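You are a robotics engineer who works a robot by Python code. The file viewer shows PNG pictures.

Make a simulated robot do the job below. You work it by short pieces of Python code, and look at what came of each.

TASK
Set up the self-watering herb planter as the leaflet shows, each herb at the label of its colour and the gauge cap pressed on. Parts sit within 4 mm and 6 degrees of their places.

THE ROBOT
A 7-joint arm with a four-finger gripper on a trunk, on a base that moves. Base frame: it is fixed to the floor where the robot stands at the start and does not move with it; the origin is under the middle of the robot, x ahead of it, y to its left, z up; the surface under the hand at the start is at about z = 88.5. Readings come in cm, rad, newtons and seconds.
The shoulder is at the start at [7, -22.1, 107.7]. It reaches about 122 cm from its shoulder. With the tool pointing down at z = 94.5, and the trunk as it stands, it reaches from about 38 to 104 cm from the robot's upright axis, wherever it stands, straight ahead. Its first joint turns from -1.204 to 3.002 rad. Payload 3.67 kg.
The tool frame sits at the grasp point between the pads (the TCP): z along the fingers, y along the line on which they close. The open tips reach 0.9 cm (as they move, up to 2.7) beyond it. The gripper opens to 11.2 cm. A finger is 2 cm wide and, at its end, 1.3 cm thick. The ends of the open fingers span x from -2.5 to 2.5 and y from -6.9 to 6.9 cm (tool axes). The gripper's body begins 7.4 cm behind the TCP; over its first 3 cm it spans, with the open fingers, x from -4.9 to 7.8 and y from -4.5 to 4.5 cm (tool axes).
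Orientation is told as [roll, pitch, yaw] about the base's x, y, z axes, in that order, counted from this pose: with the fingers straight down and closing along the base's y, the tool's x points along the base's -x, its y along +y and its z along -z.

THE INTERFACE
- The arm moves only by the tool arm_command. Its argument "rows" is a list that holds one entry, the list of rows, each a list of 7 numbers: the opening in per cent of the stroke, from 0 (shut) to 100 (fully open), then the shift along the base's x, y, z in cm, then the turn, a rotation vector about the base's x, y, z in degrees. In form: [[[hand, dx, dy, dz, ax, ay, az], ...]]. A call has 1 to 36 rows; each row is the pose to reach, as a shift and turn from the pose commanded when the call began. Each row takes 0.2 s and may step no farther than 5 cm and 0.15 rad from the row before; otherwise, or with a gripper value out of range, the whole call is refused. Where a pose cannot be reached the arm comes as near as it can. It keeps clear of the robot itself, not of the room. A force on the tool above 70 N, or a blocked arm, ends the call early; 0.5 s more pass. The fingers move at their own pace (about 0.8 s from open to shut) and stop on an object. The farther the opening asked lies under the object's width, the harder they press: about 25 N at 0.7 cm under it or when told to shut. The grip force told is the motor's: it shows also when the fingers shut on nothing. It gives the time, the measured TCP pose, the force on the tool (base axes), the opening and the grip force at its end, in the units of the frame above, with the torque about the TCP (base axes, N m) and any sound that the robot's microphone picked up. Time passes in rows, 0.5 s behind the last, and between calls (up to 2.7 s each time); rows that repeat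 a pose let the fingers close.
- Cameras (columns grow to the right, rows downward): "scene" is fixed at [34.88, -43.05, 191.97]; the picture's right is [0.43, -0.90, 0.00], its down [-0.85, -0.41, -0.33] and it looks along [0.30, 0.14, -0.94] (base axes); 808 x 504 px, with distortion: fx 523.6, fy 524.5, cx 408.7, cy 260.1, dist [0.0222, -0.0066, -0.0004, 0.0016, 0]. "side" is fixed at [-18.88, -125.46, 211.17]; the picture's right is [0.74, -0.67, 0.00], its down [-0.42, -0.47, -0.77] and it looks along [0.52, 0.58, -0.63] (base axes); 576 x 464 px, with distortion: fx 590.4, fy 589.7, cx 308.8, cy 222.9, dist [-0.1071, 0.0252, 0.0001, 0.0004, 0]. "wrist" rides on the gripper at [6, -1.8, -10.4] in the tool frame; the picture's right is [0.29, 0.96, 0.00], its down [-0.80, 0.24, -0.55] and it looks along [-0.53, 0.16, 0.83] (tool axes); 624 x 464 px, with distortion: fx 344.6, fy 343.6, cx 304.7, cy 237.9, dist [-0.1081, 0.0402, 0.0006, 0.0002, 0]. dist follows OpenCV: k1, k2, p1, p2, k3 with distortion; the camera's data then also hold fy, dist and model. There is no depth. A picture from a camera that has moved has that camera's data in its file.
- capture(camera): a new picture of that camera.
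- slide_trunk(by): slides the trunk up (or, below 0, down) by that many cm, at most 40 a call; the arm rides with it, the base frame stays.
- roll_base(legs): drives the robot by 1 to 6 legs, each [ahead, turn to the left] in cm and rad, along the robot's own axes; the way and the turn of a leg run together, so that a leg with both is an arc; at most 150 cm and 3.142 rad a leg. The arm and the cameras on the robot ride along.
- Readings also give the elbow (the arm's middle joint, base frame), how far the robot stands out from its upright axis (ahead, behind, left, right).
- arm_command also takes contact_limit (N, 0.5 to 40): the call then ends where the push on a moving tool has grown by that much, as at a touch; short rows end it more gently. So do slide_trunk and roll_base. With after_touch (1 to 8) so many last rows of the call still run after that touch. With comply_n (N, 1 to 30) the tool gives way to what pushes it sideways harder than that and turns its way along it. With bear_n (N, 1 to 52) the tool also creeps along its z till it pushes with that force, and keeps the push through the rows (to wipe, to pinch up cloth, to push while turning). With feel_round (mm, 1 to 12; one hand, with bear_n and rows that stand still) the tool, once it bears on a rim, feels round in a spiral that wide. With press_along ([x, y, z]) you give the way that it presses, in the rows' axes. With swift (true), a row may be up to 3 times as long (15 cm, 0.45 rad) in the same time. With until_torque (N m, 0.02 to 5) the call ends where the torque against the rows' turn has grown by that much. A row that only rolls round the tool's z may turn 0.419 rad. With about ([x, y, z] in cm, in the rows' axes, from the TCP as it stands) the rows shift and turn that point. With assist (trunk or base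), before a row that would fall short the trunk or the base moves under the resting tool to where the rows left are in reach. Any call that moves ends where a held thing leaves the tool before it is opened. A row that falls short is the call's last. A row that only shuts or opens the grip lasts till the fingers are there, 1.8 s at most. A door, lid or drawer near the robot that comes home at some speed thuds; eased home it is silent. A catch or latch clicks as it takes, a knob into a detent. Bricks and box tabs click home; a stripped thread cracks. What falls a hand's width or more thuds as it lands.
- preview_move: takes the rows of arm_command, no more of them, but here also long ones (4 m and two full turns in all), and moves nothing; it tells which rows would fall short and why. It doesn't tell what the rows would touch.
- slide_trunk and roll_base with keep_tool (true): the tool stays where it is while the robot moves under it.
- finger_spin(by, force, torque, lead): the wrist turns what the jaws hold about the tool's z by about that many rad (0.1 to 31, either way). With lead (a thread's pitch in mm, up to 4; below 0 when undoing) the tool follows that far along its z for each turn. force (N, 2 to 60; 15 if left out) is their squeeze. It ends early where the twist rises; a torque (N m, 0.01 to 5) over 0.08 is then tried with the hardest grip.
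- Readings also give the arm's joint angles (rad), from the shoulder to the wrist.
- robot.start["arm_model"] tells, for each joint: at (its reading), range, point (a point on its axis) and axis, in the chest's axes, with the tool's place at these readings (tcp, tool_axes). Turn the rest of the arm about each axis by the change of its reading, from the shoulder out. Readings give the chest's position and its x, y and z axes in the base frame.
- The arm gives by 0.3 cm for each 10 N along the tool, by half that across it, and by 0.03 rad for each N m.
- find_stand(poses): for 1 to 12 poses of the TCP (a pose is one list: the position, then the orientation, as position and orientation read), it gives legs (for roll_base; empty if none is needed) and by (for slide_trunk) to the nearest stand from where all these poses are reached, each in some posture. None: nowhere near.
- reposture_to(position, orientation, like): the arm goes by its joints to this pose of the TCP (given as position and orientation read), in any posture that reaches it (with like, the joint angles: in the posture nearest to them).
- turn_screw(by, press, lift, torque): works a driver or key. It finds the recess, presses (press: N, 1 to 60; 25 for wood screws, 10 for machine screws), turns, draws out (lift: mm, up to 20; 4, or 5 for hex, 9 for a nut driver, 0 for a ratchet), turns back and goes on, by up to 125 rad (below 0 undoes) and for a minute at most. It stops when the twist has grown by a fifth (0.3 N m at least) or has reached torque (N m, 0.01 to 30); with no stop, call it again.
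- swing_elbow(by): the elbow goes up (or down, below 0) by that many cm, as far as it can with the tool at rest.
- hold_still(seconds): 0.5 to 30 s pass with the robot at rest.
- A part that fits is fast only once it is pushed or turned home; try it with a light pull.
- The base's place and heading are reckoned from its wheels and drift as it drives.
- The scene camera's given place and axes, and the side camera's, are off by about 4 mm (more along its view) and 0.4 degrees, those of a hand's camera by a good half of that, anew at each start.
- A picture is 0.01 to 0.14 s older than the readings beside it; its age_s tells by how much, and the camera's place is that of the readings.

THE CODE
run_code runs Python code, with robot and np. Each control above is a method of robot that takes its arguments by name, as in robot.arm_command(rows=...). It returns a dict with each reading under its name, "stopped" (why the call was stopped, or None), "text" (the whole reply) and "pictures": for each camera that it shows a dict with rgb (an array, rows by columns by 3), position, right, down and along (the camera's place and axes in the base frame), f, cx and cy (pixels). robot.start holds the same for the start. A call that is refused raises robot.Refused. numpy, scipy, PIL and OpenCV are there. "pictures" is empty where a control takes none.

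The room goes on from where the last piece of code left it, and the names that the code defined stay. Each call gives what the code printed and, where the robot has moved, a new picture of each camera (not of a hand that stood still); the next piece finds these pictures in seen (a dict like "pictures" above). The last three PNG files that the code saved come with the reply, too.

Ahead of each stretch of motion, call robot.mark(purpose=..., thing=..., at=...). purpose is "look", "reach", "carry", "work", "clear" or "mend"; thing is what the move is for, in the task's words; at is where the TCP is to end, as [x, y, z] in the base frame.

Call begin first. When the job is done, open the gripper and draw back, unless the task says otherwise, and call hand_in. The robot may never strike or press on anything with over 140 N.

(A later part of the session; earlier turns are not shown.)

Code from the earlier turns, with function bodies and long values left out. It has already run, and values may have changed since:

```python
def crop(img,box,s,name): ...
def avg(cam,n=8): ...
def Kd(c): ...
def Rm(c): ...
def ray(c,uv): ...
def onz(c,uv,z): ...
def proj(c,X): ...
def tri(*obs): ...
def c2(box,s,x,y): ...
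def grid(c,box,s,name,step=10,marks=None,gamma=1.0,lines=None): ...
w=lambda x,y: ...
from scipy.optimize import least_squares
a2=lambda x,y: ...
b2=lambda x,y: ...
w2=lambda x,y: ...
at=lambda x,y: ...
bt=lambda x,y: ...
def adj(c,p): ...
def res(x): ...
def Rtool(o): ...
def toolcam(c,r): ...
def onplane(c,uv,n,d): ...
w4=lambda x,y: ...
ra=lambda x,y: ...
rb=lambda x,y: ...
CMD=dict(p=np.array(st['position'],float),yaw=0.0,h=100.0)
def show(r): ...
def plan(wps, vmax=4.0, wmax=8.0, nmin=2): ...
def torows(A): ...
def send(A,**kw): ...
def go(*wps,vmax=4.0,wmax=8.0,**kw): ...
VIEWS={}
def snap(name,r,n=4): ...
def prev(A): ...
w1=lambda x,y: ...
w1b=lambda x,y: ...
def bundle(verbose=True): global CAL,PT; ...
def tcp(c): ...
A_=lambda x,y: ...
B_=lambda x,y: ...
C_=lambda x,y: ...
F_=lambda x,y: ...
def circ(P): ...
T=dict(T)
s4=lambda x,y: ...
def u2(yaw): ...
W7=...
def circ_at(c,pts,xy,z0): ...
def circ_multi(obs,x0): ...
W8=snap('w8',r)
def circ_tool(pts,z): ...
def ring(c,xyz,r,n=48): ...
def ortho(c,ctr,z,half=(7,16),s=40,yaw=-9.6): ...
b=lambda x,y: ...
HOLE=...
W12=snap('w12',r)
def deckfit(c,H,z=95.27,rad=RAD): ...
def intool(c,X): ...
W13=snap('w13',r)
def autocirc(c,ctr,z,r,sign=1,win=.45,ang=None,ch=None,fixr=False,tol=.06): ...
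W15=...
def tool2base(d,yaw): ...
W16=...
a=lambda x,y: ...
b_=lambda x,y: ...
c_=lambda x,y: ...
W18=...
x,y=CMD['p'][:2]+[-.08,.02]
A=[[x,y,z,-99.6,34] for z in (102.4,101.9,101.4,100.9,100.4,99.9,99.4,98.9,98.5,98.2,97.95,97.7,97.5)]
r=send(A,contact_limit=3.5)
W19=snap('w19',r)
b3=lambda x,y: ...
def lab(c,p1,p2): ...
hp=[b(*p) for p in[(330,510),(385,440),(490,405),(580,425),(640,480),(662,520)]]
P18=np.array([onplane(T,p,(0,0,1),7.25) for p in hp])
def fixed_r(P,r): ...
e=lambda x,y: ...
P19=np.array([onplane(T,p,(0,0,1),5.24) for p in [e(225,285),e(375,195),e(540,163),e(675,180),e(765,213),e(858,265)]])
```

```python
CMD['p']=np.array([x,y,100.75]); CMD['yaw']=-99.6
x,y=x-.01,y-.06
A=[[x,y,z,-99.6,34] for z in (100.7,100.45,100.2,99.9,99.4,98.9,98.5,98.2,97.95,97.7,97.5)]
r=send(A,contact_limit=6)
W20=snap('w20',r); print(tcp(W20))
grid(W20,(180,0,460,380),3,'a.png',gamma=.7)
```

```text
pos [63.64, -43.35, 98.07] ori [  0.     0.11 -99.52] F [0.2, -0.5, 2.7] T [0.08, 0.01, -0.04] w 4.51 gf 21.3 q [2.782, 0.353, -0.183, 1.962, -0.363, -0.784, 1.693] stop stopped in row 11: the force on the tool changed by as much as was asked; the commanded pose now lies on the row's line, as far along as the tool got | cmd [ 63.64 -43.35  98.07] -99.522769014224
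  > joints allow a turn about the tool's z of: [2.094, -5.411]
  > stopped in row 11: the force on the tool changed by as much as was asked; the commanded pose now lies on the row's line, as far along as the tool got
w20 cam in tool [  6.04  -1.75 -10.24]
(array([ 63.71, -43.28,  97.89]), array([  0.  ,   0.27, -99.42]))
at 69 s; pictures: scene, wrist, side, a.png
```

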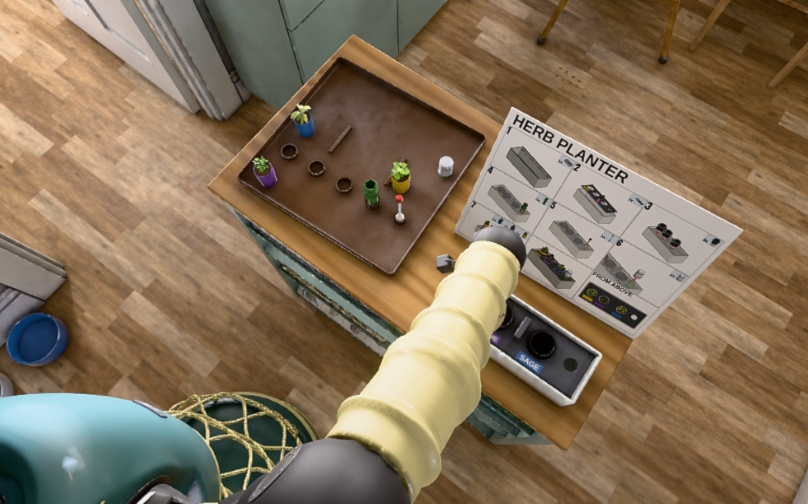

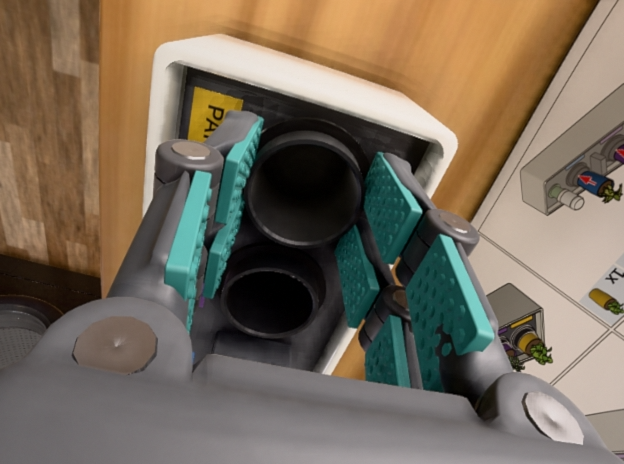

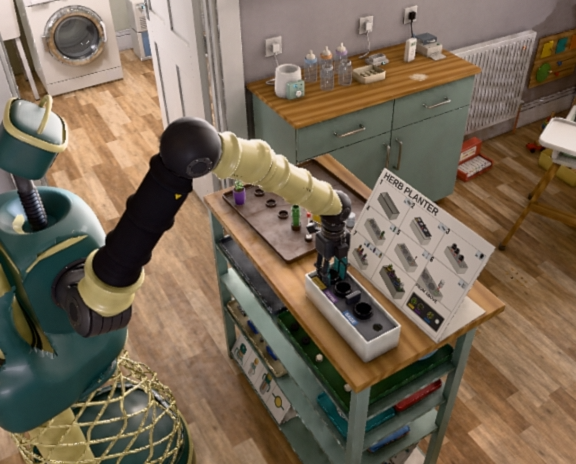

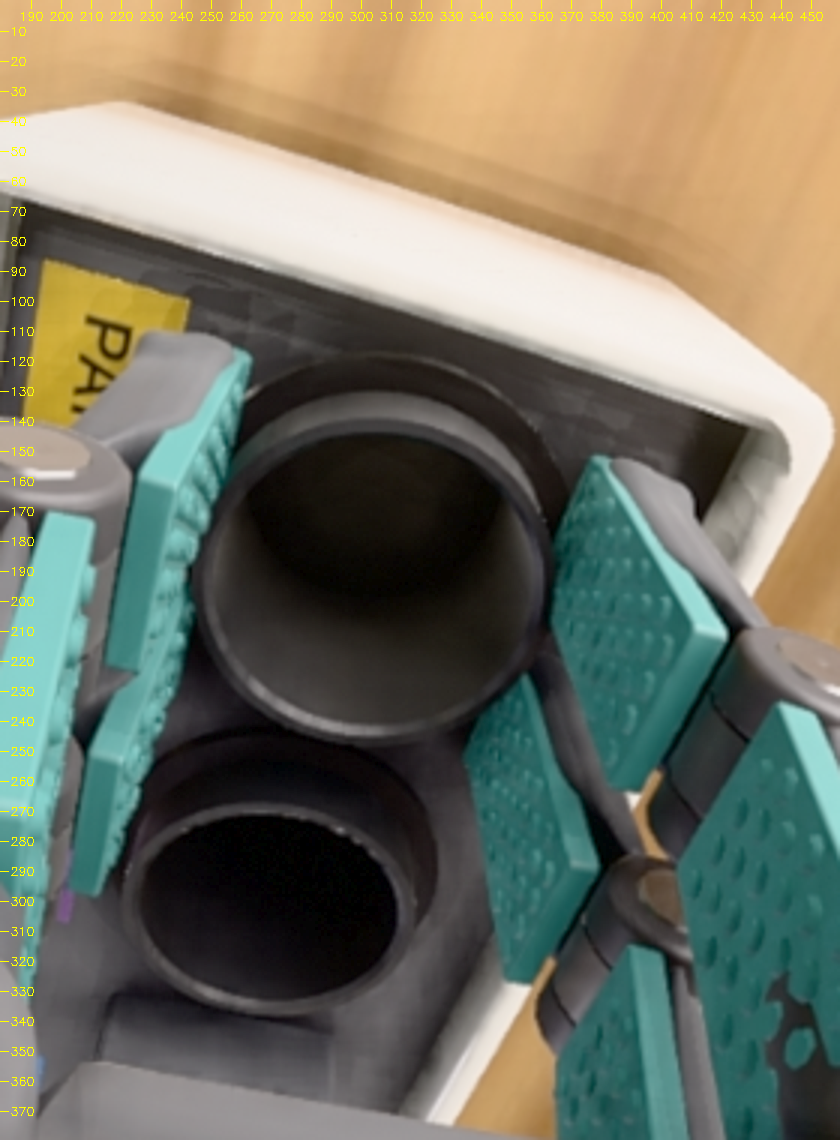

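```python
xs,ys=x,y
t7=lambda x,y:c2((240,170),10,x,y); t8=lambda x,y:c2((228,205),9,x,y)
Tin7=[t7(*p) for p in[(350,760),(250,785),(178,880),(230,990),(370,1032),(480,990),(520,895),(465,795)]]
Tin8=[t8(*p) for p in[(340,944),(220,972),(158,1050),(220,1155),(360,1194),(480,1150),(524,1075),(470,985)]]
s,e_=circ_multi([(W7,Tin7),(W8,Tin8)],[75.6,-15,97.7,1]); print('top in',s,e_)
for zt in (97.4,97.7):
  print('zt',zt)
  for c,t,tin,sets in[(W7,t7,Tin7,{'out':[(158,890),(230,1005),(370,1050),(500,995),(548,930)],'ring2 top':[(350,622),(240,650),(140,750),(122,810),(480,660),(570,740),(600,800)],'ring2 in':[(350,660),(250,690),(470,700),(545,790)],'ring1 top':[(380,412),(250,450),(160,540),(140,610),(520,460),(600,540),(628,610)],'ring1 in':[(380,472),(290,490),(480,505),(555,590)],'sock':[(420,208),(310,235),(530,250),(580,320)]}),
   (W8,t8,Tin8,{'out':[(135,1050),(190,1155),(360,1207),(500,1155),(548,1090)],'ring2 top':[(345,785),(220,808),(115,900),(100,950),(490,825),(590,905),(610,960)],'ring2 in':[(345,820),(230,845),(470,850),(555,940)],'ring1 top':[(390,515),(260,545),(150,630),(125,690),(530,555),(620,640),(642,700)],'ring1 in':[(390,573),(280,595),(490,600),(568,690)],'sock':[(420,235),(300,265),(530,262),(600,335)]})]:
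    cc=circ(onz(c,tin,zt)); print(cc,{k:circ_at(c,[t(*p) for p in v],cc[0],95)[0].tolist() for k,v in sets.items()})
```

```text
top in [ 75.48 -14.99  97.67   1.06] 0.035
zt 97.4
(array([ 75.53, -15.2 ]), np.float64(1.084), 0.013) {'out': [97.35, 1.24], 'ring2 top': [96.59, 1.54], 'ring2 in': [96.54, 1.23], 'ring1 top': [94.22, 1.72], 'ring1 in': [94.19, 1.26], 'sock': [90.24, 1.38]}
(array([ 75.44, -15.29]), np.float64(1.084), 0.015) {'out': [97.38, 1.23], 'ring2 top': [96.6, 1.57], 'ring2 in': [96.58, 1.29], 'ring1 top': [94.23, 1.75], 'ring1 in': [94.2, 1.28], 'sock': [110.17, 14.14]}
zt 97.7
(array([ 75.52, -14.97]), np.float64(1.065), 0.013) {'out': [97.65, 1.22], 'ring2 top': [96.91, 1.51], 'ring2 in': [96.85, 1.2], 'ring1 top': [94.58, 1.69], 'ring1 in': [94.55, 1.23], 'sock': [90.66, 1.35]}
(array([ 75.43, -14.96]), np.float64(1.059), 0.015) {'out': [97.68, 1.2], 'ring2 top': [96.91, 1.53], 'ring2 in': [93.61, 2.42], 'ring1 top': [94.6, 1.71], 'ring1 in': [94.58, 1.25], 'sock': [90.83, 1.46]}
at 69 s; pictures: none, as the robot has not moved
```

```python
CMD['p']=np.array([xs,ys,98.1]); CMD['yaw']=-99.6; x,y=xs,ys
robot.mark(purpose='clear',thing='third wick cup',at=[x,y,102])
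r=send([[x,y,98.1,-99.6,45],[x,y,98.9,-99.6,45],[x,y,100.3,-99.6,45],[x,y+.1,102.3,-99.6,45]])
robot.mark(purpose='reach',thing='gauge tube',at=[75.5,-15,99.6])
r=go((65.5,-36,106,-99.3,40),(73.6,-17.5,106,-97.5,33),(75.55,-15.05,102.0,-97,30),vmax=4.0)
W21=snap('w21',r); print(tcp(W21))
cT,rr,m=autocirc(W21,(75.5,-15),97.65,1.06,win=.35); ht=intool(W21,cT); print(ht)
grid(W21,(200,50,440,380),4,'a.png',gamma=1,marks=m)
```

```text
pos [63.59, -43.21, 102.27] ori [  0.     0.11 -99.52] F [-0.1, -1.1, -0.1] T [0.01, 0.02, -0.01] w 5.0 gf 0.1 q [2.838, 0.339, -0.182, 1.939, -0.342, -0.86, 1.681] stop None | cmd [ 63.76 -43.14 102.3 ] -99.6
  > joints allow a turn about the tool's z of: [2.094, -5.411]
pos [75.43, -15.23, 101.99] ori [ -0.11  -0.23 -97.06] F [-0.6, 0.5, 0.0] T [-0.02, -0.02, -0.01] w 3.34 gf 0.1 q [2.615, 0.03, 0.166, 1.721, -0.141, -0.911, 1.911] stop None | cmd [ 75.55 -15.05 102.  ] -97.0
  > joints allow a turn about the tool's z of: [1.222, -5.585]
w21 cam in tool [  6.07  -1.75 -10.26]
(array([ 75.49, -15.14, 101.84]), array([ -0.18,  -0.14, -96.94]))
circle [ 75.48 -14.93] r 1.008 inl 53 / 72 sd 0.02
[ 0.22 -0.02  4.19]
at 73 s; pictures: scene, wrist, side, a.png
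```

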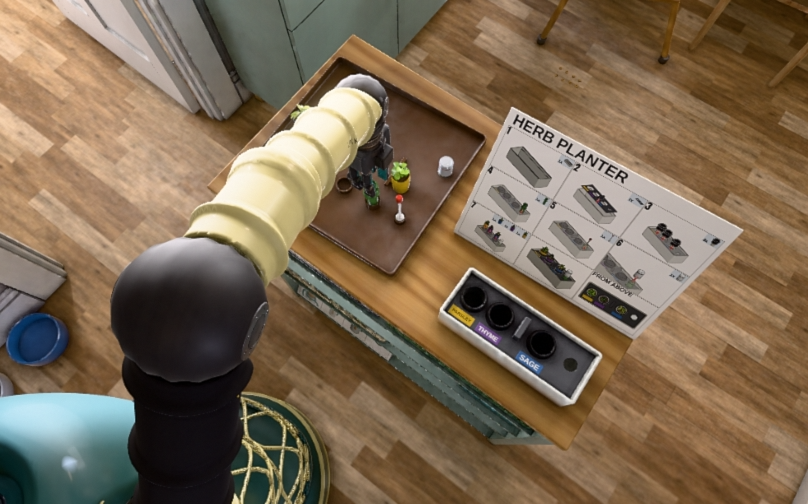

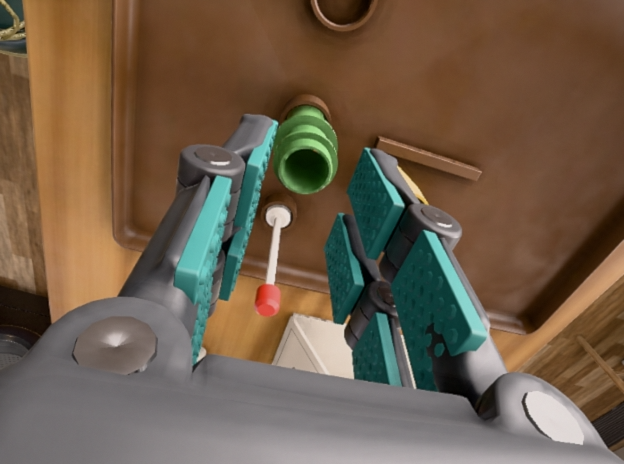

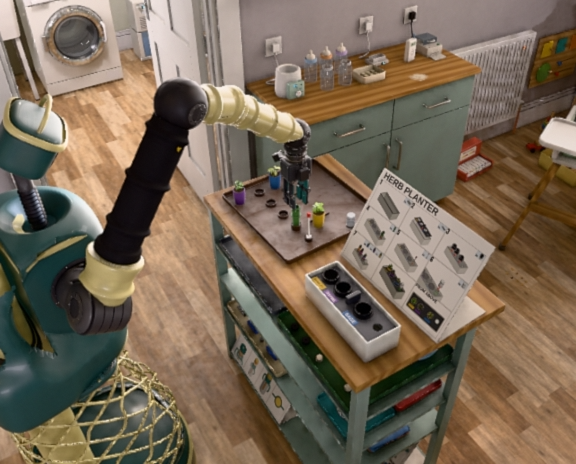

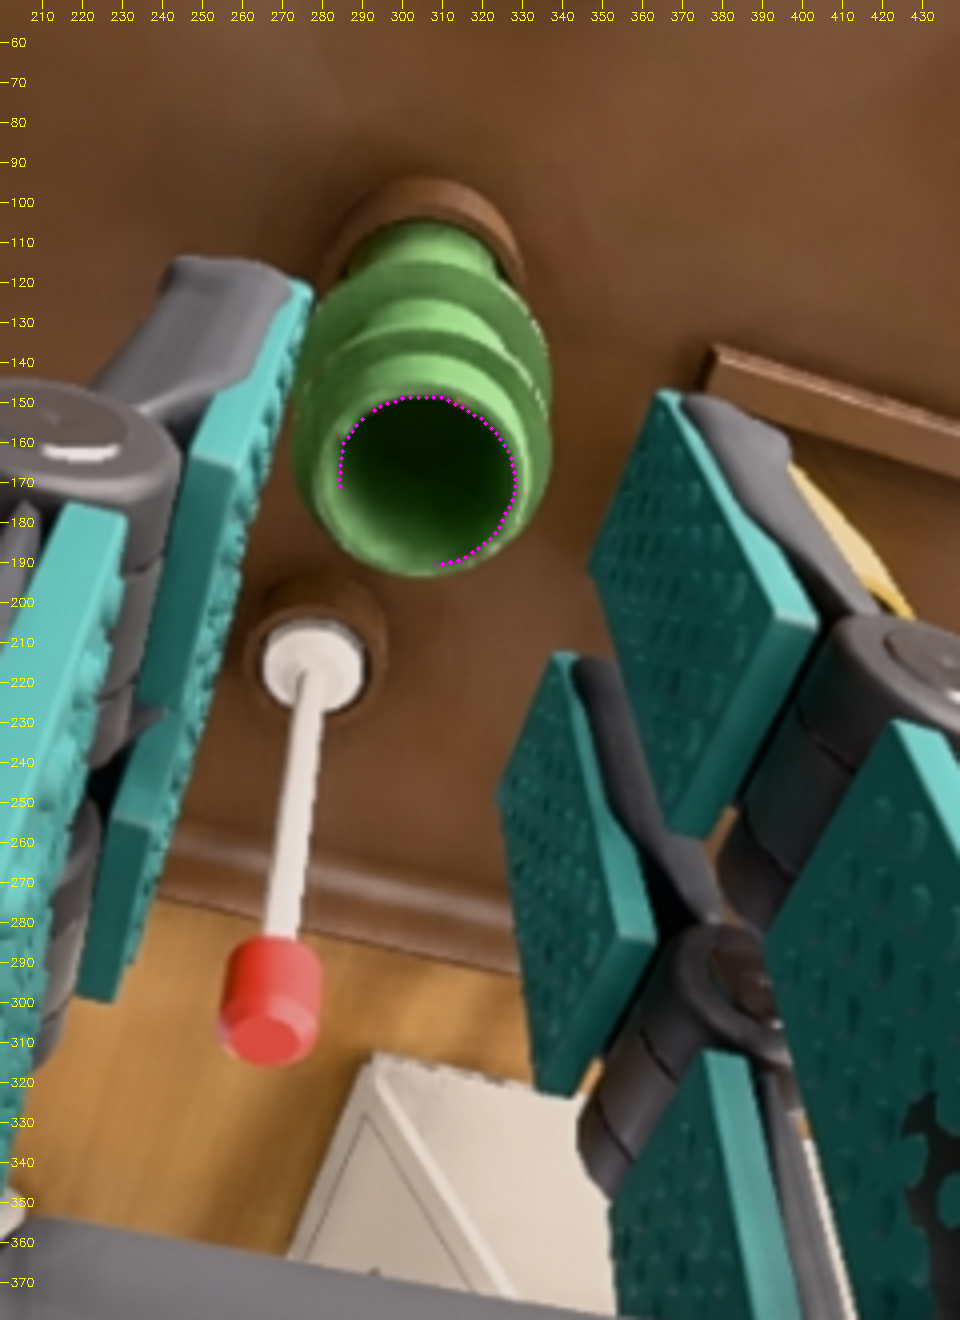

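```python
q=lambda x,y:c2((200,50),4,x,y); a=lambda x,y:c2((235,70),5,x,y)
Tout21=[q(*p) for p in[(430,577),(355,552),(313,470),(335,415),(510,538),(533,480),(420,383),(500,410)]]
Tout7=[t7(*p) for p in[(158,890),(230,1005),(370,1050),(500,995),(548,930),(350,745),(200,805)]]
Tout8=[t8(*p) for p in[(135,1050),(190,1155),(360,1207),(500,1155),(548,1090),(340,930),(190,970)]]
print(circ_multi([(W21,Tout21),(W7,Tout7),(W8,Tout8)],[75.5,-15,97.6,1.2]))
cc=circ(onz(W21,Tout21,97.65)); print(cc,intool(W21,np.r_[cc[0],97.65]))
print('ring',circ_at(W21,[q(*p) for p in[(425,328),(340,360),(293,440),(510,365),(550,450)]],cc[0],96.8))
print('redtop',tri((W21,q(266,1040)),(W7,a(73,1430))), 'float top',tri((W21,q(313,668)),(W7,a(132,997))))
for z in(99.3,99.6): print(z,onz(W21,[q(266,1040),q(217,1030),q(320,1020)],z))
print(onz(W21,[q(313,668),q(262,665),q(364,672)],90.4))
grid(W21,(245,190,305,325),10,'a.png')
```

```text
(array([ 75.47, -14.88,  97.79,   1.19]), np.float64(0.051))
(array([ 75.46, -14.92]), np.float64(1.212), 0.032) [ 0.23 -0.05  4.19]
ring (array([96.87,  1.51]), np.float64(0.02))
redtop (array([ 74.68, -21.56, 100.05]), [0.05, 0.05]) float top (array([ 74.57, -21.72,  90.56]), [0.02, 0.02])
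99.3 [[ 74.64 -22.32  99.3 ]
 [ 73.98 -22.25  99.3 ]
 [ 75.3  -21.83  99.3 ]]
99.6 [[ 74.64 -22.01  99.6 ]
 [ 74.   -21.95  99.6 ]
 [ 75.28 -21.53  99.6 ]]
[[ 74.59 -21.82  90.4 ]
 [ 73.66 -21.92  90.4 ]
 [ 75.53 -21.74  90.4 ]]
at 73 s; pictures: a.png
```

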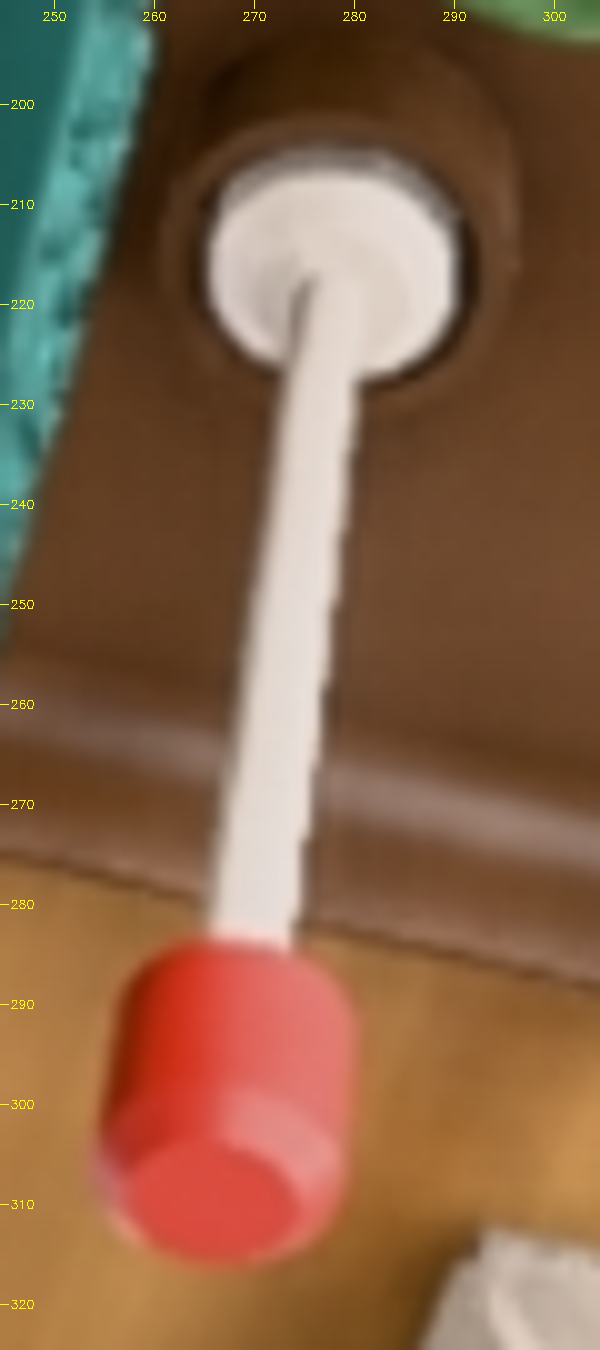

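```python
x,y=CMD['p'][0]+.03,CMD['p'][1]+.18
r=send([[x,y,101.4,-97,28],[x,y,100.6,-97,27],[x,y,99.95,-97,27],[x,y,99.6,-97,27],[x,y,99.6,-97,14]])
Wg=snap('g4',r); print(tcp(Wg))
grid(Wg,(230,80,390,260),6,'a.png')
```

```text
pos [75.5, -15.04, 99.7] ori [ -0.06   0.   -97.06] F [-0.5, 0.0, 1.2] T [0.06, 0.01, 0.01] w 2.27 gf 24.8 q [2.59, 0.023, 0.162, 1.737, -0.138, -0.867, 1.909] stop None | cmd [ 75.58 -14.87  99.6 ] -97.0
  > joints allow a turn about the tool's z of: [1.222, -5.585]
g4 cam in tool [  6.08  -1.89 -10.04]
(array([ 75.44, -14.93,  99.33]), array([ -0.04,   0.05, -96.89]))
at 75 s; pictures: scene, wrist, side, a.png
```

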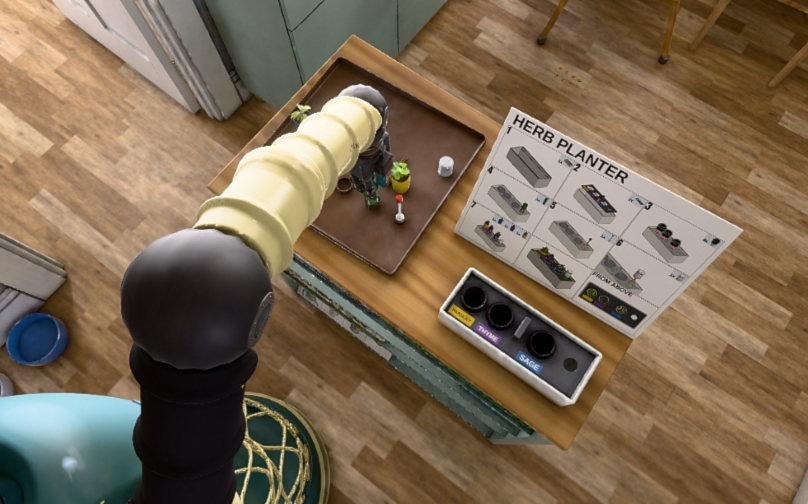

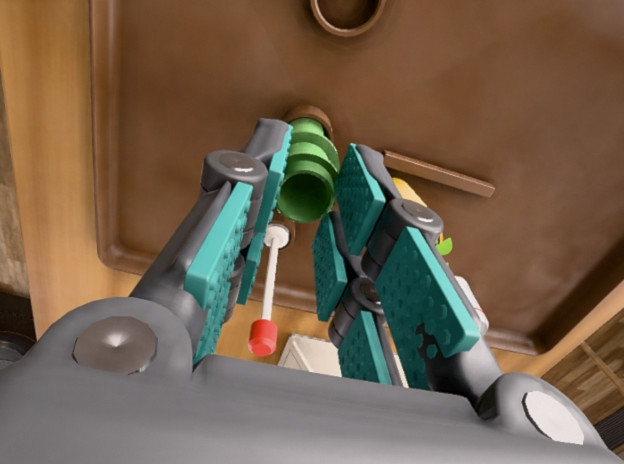

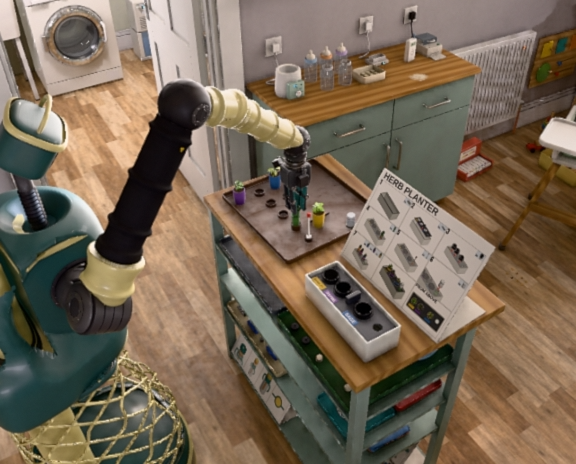

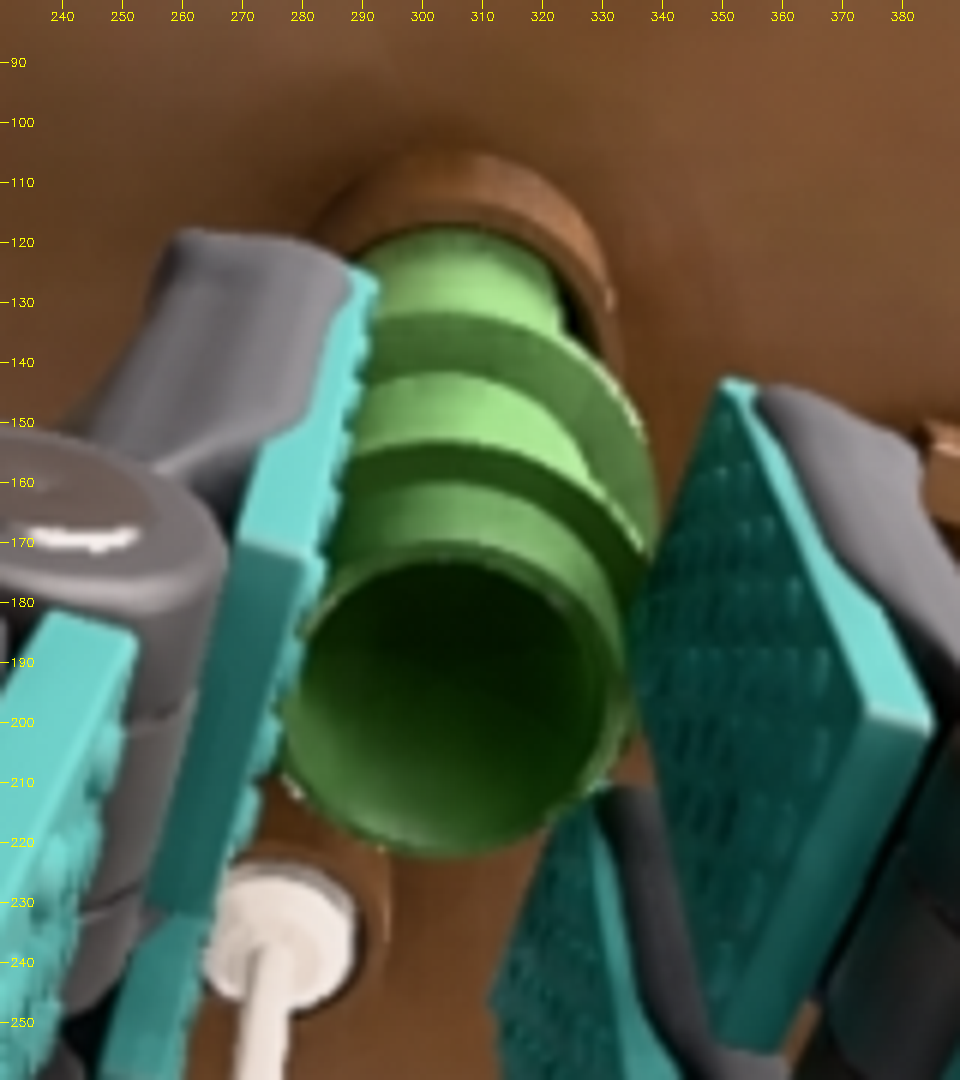

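```python
robot.mark(purpose='carry',thing='gauge tube',at=[60.25,-64.15,100.5])
X,Y=60.25,-64.17
A=plan([(x,y,103,-97,14),(73,-16,108.5,-97.3,14),(66.5,-29,111,-98.3,14),(61.2,-58,110.3,-99.6,14),(X,Y,107.2,-99.6,14)],vmax=3.6)
t=prev(A); print(len(A),t)
r=send(A); W22=snap('w22',r); print(tcp(W22))
grid(W22,(230,50,390,260),6,'a.png',lines=[ring(W22,HOLE['g'],1.31)])
D22=avg('side',3); grid(D22,(340,265,410,350),12,'c.png',gamma=.7)
```

```text
19 every row is in reach
pos [60.31, -64.17, 107.11] ori [  0.     0.29 -99.41] F [-0.1, 0.3, -1.1] T [-0.02, -0.01, 0.05] w 2.27 gf 24.4 q [2.943, 0.545, -0.386, 1.71, -0.468, -1.061, 1.447] stop None | cmd [ 60.25 -64.17 107.2 ] -99.6
  > joints allow a turn about the tool's z of: [2.793, -4.363]
w22 cam in tool [  5.97  -1.76 -10.16]
(array([ 60.36, -64.23, 106.89]), array([  0.07,   0.16, -99.38]))
at 80 s; pictures: scene, wrist, side, a.png, c.png
```

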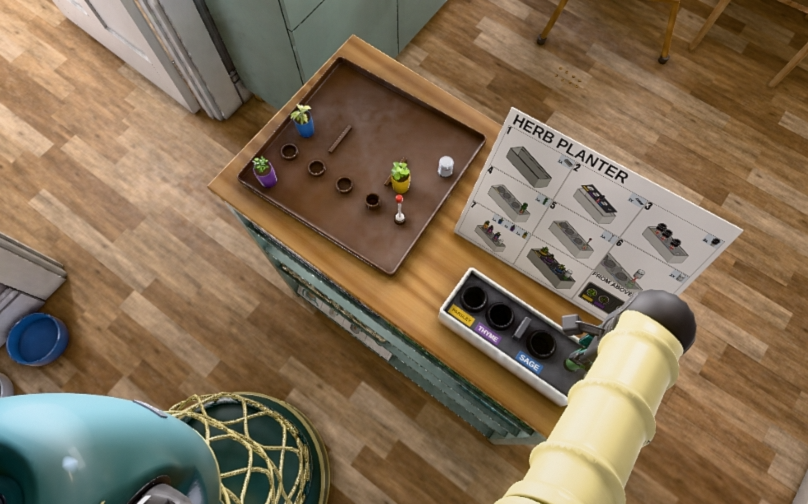

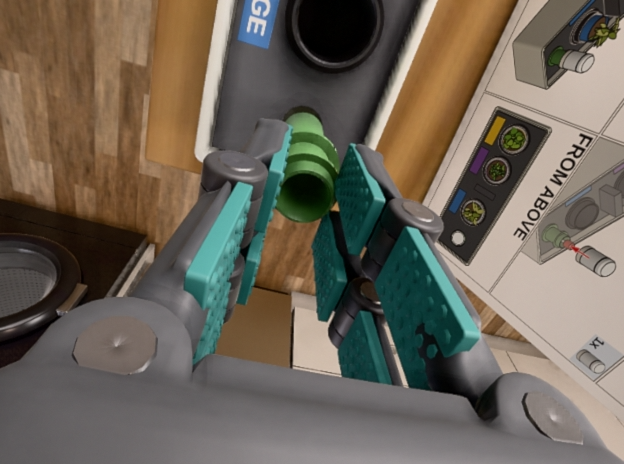

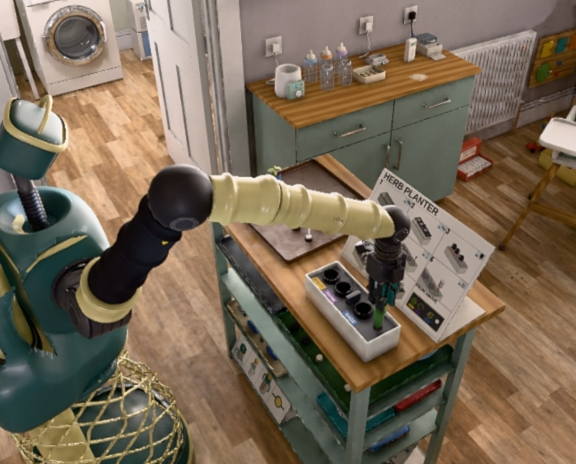

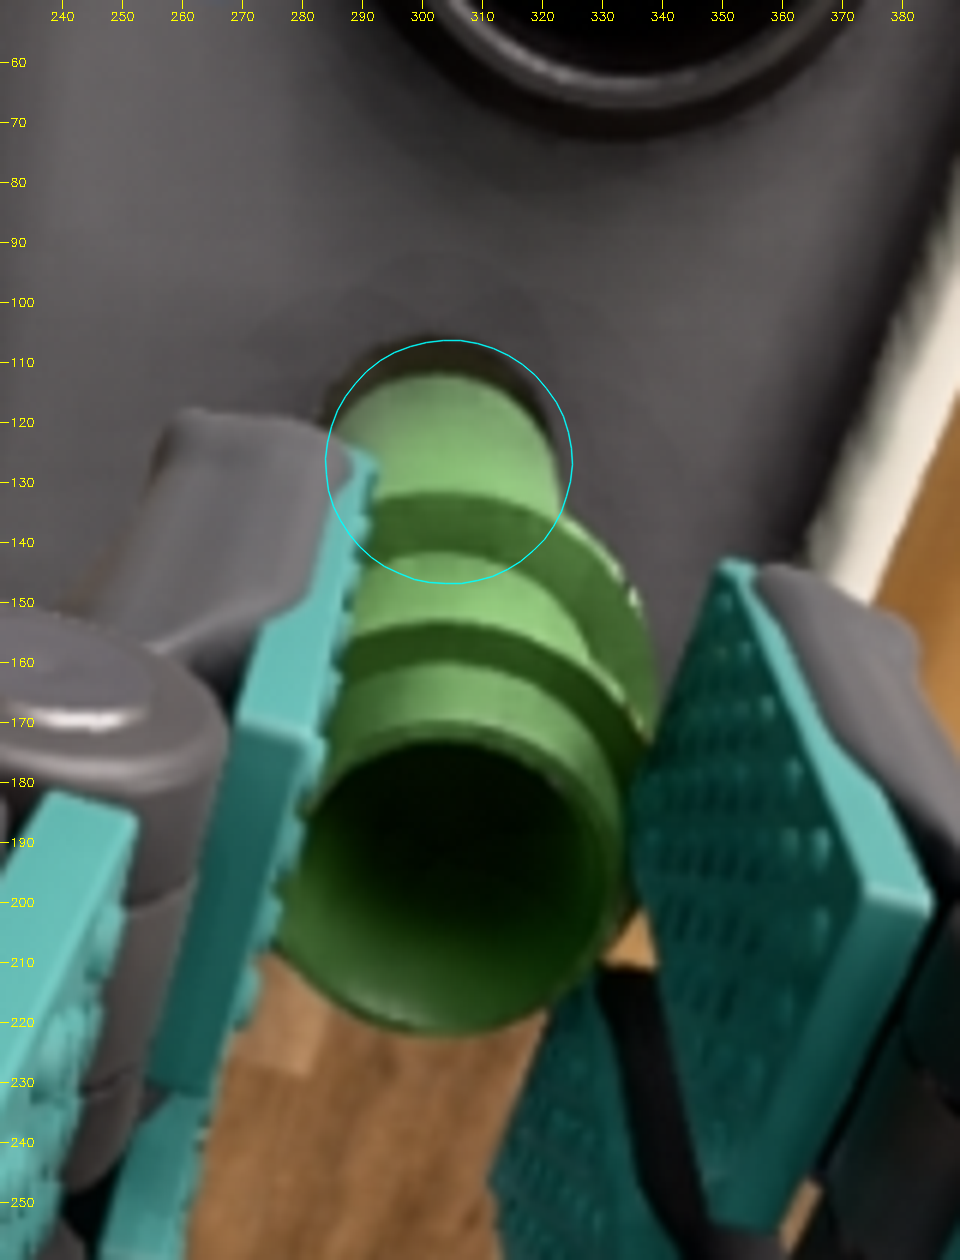

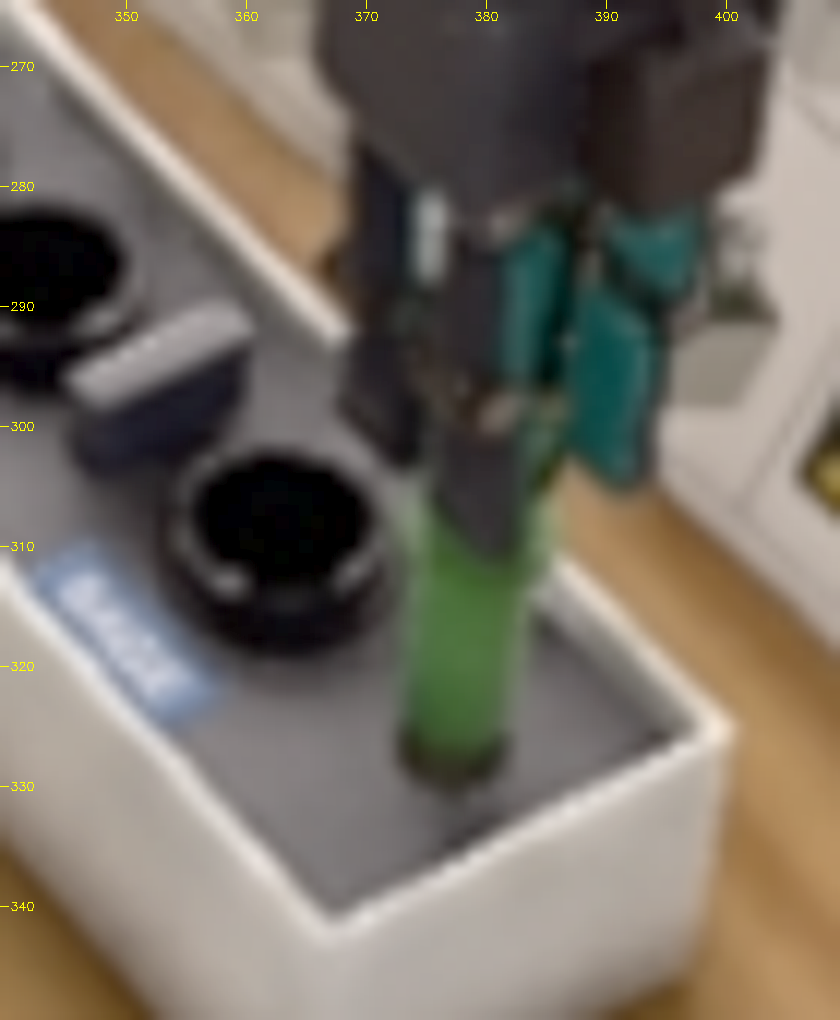

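```python
grid(W22,(275,95,335,145),20,'a.png',gamma=.7)
q=lambda x,y:c2((230,50),6,x,y)
hp=[q(*p) for p in[(320,415),(345,368),(390,340),(440,333),(490,347),(535,388),(558,445)]]
tp=[q(*p) for p in[(338,430),(375,388),(435,372),(490,385),(530,420),(552,470)]]
zh=tcp(W22)[0][2]-95.27
Ph=np.array([onplane(T,p,(0,0,1),zh) for p in hp]); print(zh,circ(Ph),fixed_r(Ph,1.3))
for zt in(10.2,10.5):
    Pt=np.array([onplane(T,p,(0,0,1),zt) for p in tp]); print(zt,circ(Pt),fixed_r(Pt,1.2))
top=[q(*p) for p in[(440,1037),(335,1005),(277,930),(570,990),(610,920),(440,725),(540,760),(360,750)]]
for zt in(1.65,1.8): print(zt,circ_tool(top,zt))
col=[q(*p) for p in[(380,497),(440,492),(520,502),(590,540),(635,600),(655,680)]]
print(circ_tool(col,4.8),fixed_r(np.array([onplane(T,p,(0,0,1),4.8) for p in col]),1.69))
```

```text
11.615797053654461 (array([ 0.14, -0.23]), np.float64(1.301), 0.014) (array([ 0.14, -0.23]), array([-0.02,  0.02,  0.01, -0.  , -0.01, -0.02,  0.02]))
10.2 (array([ 0.24, -0.22]), np.float64(1.149), 0.009) (array([ 0.17, -0.21]), array([-0.04,  0.01,  0.01,  0.01, -0.01, -0.02]))
10.5 (array([ 0.15, -0.19]), np.float64(1.165), 0.009) (array([ 0.11, -0.19]), array([-0.03,  0.01,  0.01,  0.  , -0.01, -0.01]))
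1.65 (array([ 0.1 , -0.09]), np.float64(1.126), 0.014)
1.8 (array([ 0.02, -0.07]), np.float64(1.14), 0.014)
(array([ 0.2, -0.1]), np.float64(1.622), 0.013) (array([ 0.13, -0.12]), array([ 0.  , -0.02,  0.01,  0.02,  0.  , -0.02]))
at 80 s; pictures: a.png
```

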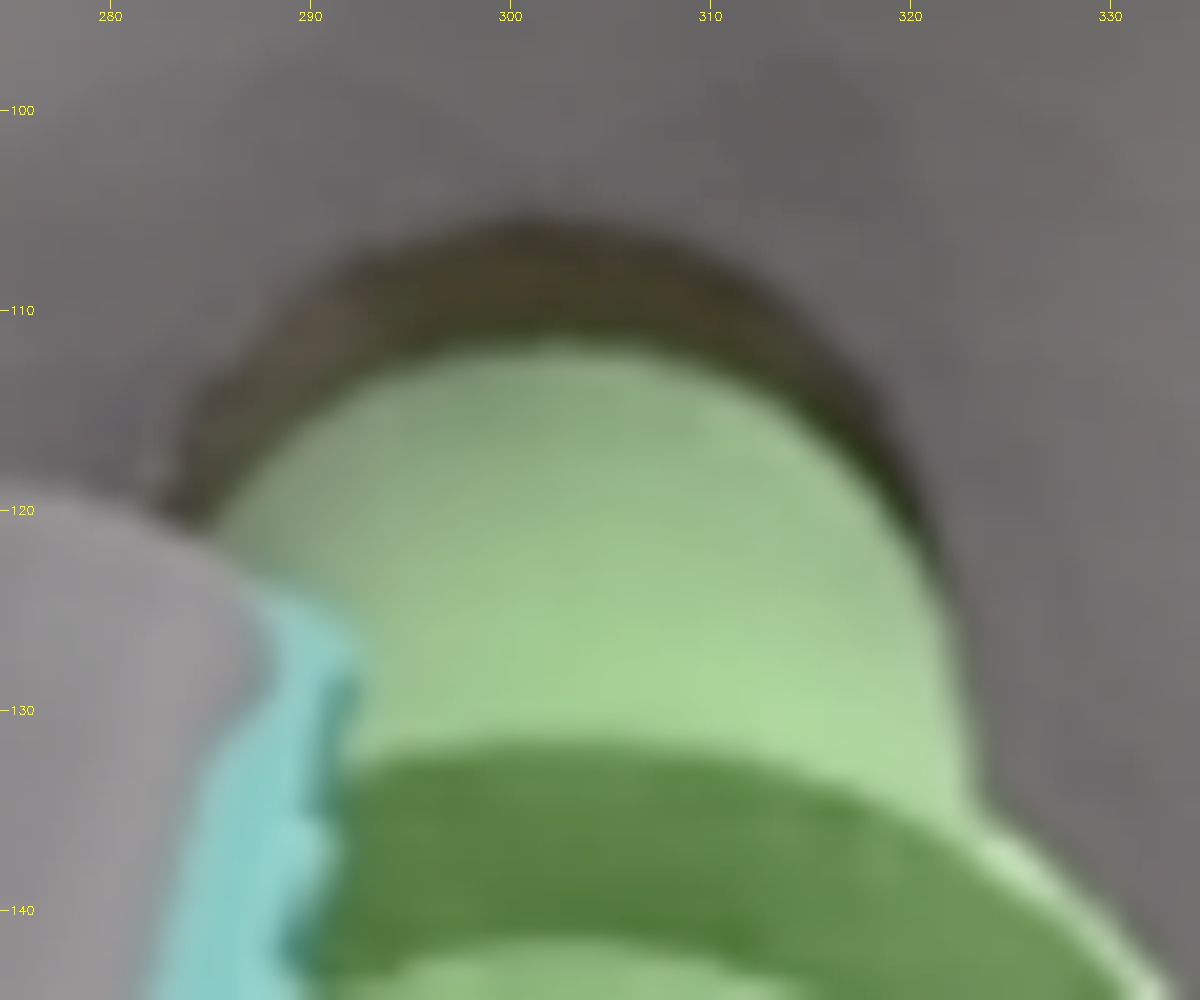

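```python
x,y=CMD['p'][:2]+[-.02,0]
A=[[x,y,z,-99.6,14] for z in (106.7,106.2,105.8,105.4,104.9,104.4,103.9,103.4,102.9,102.4,101.9,101.4,101.0,100.7,100.45,100.2,100.0,99.8)]
r=send(A,contact_limit=4.5)
W23=snap('w23',r); print(tcp(W23))
grid(W23,(200,30,420,260),5,'a.png',gamma=.8)
D23=avg('side',3); grid(D23,(340,265,410,350),12,'c.png',gamma=.7)
```

```text
pos [60.2, -64.01, 100.45] ori [  0.     0.29 -99.41] F [-0.6, -0.1, 0.7] T [0.0, 0.03, 0.03] w 2.27 gf 24.3 q [2.861, 0.538, -0.422, 1.761, -0.428, -0.923, 1.415] stop stopped in row 17: the force on the tool changed by as much as was asked; the commanded pose now lies on the row's line, as far along as the tool got | cmd [ 60.2  -64.01 100.45] -99.40817745519783
  > joints allow a turn about the tool's z of: [2.793, -4.538]
  > stopped in row 17: the force on the tool changed by as much as was asked; the commanded pose now lies on the row's line, as far along as the tool got
w23 cam in tool [  5.86  -1.7  -10.24]
(array([ 60.28, -64.18, 100.3 ]), array([  0.04,   0.22, -99.4 ]))
at 84 s; pictures: scene, wrist, side, a.png, c.png
```

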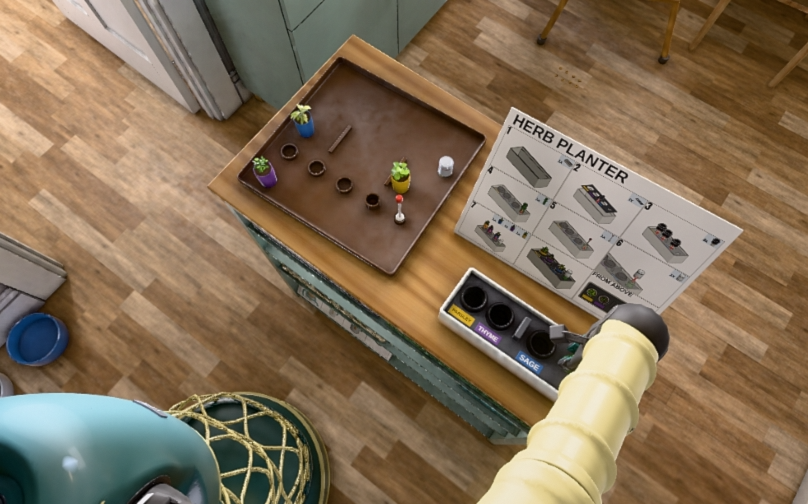

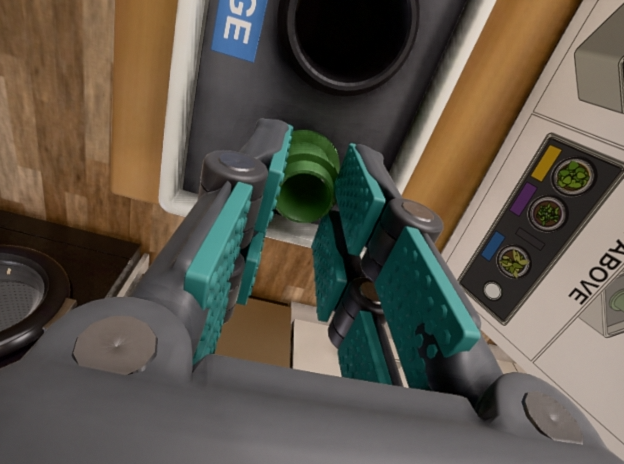

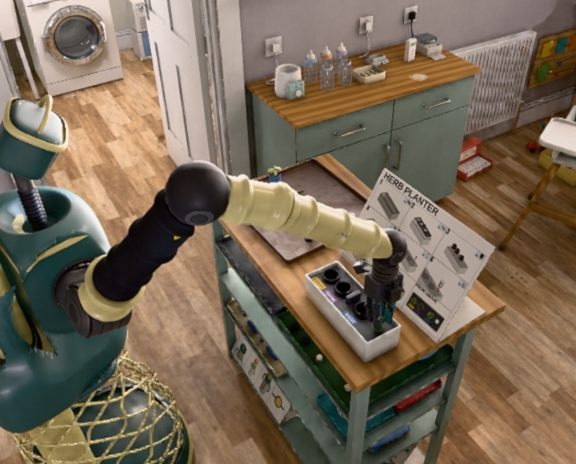

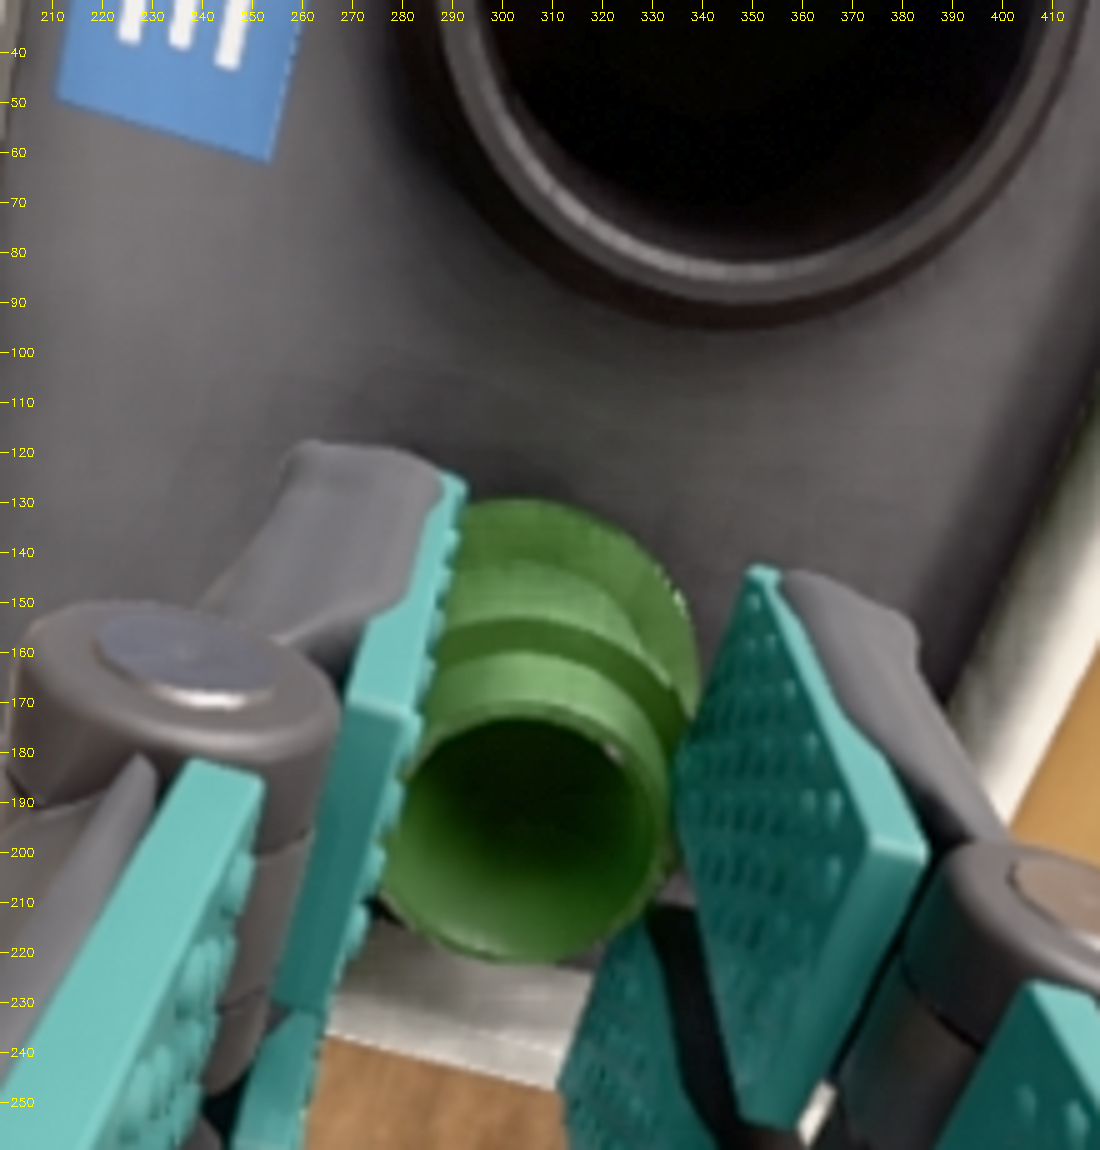

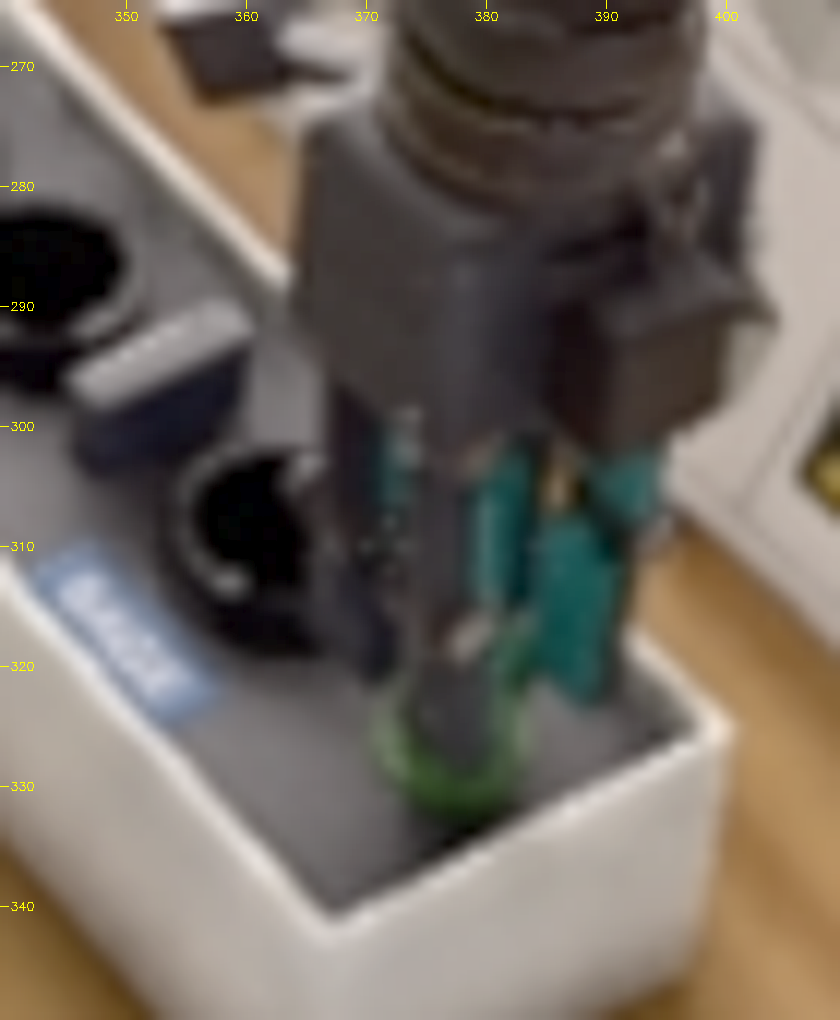

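```python
GX,GY=x,y
CMD['p']=np.array([x,y,100.55]); CMD['yaw']=-99.6
robot.mark(purpose='clear',thing='gauge tube',at=[x,y,104])
r=send([[x,y,100.55,-99.6,29],[x,y,101.3,-99.6,29],[x,y,102.6,-99.6,29],[x,y+.1,104.3,-99.6,29]])
robot.mark(purpose='reach',thing='gauge float',at=[74.5,-23.25,101.5])
r=go((62.5,-54,107,-99.3,28),(72.3,-28,107.3,-97.5,26),(74.55,-23.25,104.0,-97,25),vmax=4.2)
W24=snap('w24',r); print(tcp(W24))
grid(W24,(250,50,400,230),7,'a.png',gamma=1)
S24=avg('scene',3); grid(S24,(500,310,610,414),9,'b.png',gamma=.7)
D24=avg('side',3); grid(D24,(340,285,410,350),12,'c.png',gamma=.7)
```

```text
pos [59.99, -64.05, 104.22] ori [  0.     0.29 -99.41] F [0.4, -0.1, 1.4] T [-0.01, 0.02, -0.03] w 3.24 gf 0.1 q [2.897, 0.51, -0.428, 1.738, -0.405, -0.984, 1.396] stop None | cmd [ 60.23 -64.07 104.3 ] -99.6
  > joints allow a turn about the tool's z of: [2.793, -4.538]
pos [74.46, -23.3, 103.71] ori [ -0.17   0.23 -96.94] F [0.6, 0.6, -1.0] T [0.03, 0.03, 0.04] w 2.86 gf 0.1 q [2.662, 0.089, 0.058, 1.747, -0.129, -0.925, 1.782] stop None | cmd [ 74.55 -23.25 104.  ] -97.0
  > joints allow a turn about the tool's z of: [1.571, -5.585]
w24 cam in tool [  6.02  -1.76 -10.21]
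(array([ 74.51, -23.32, 103.54]), array([ -0.15,   0.03, -96.94]))
at 89 s; pictures: scene, wrist, side, a.png, b.png, c.png
```

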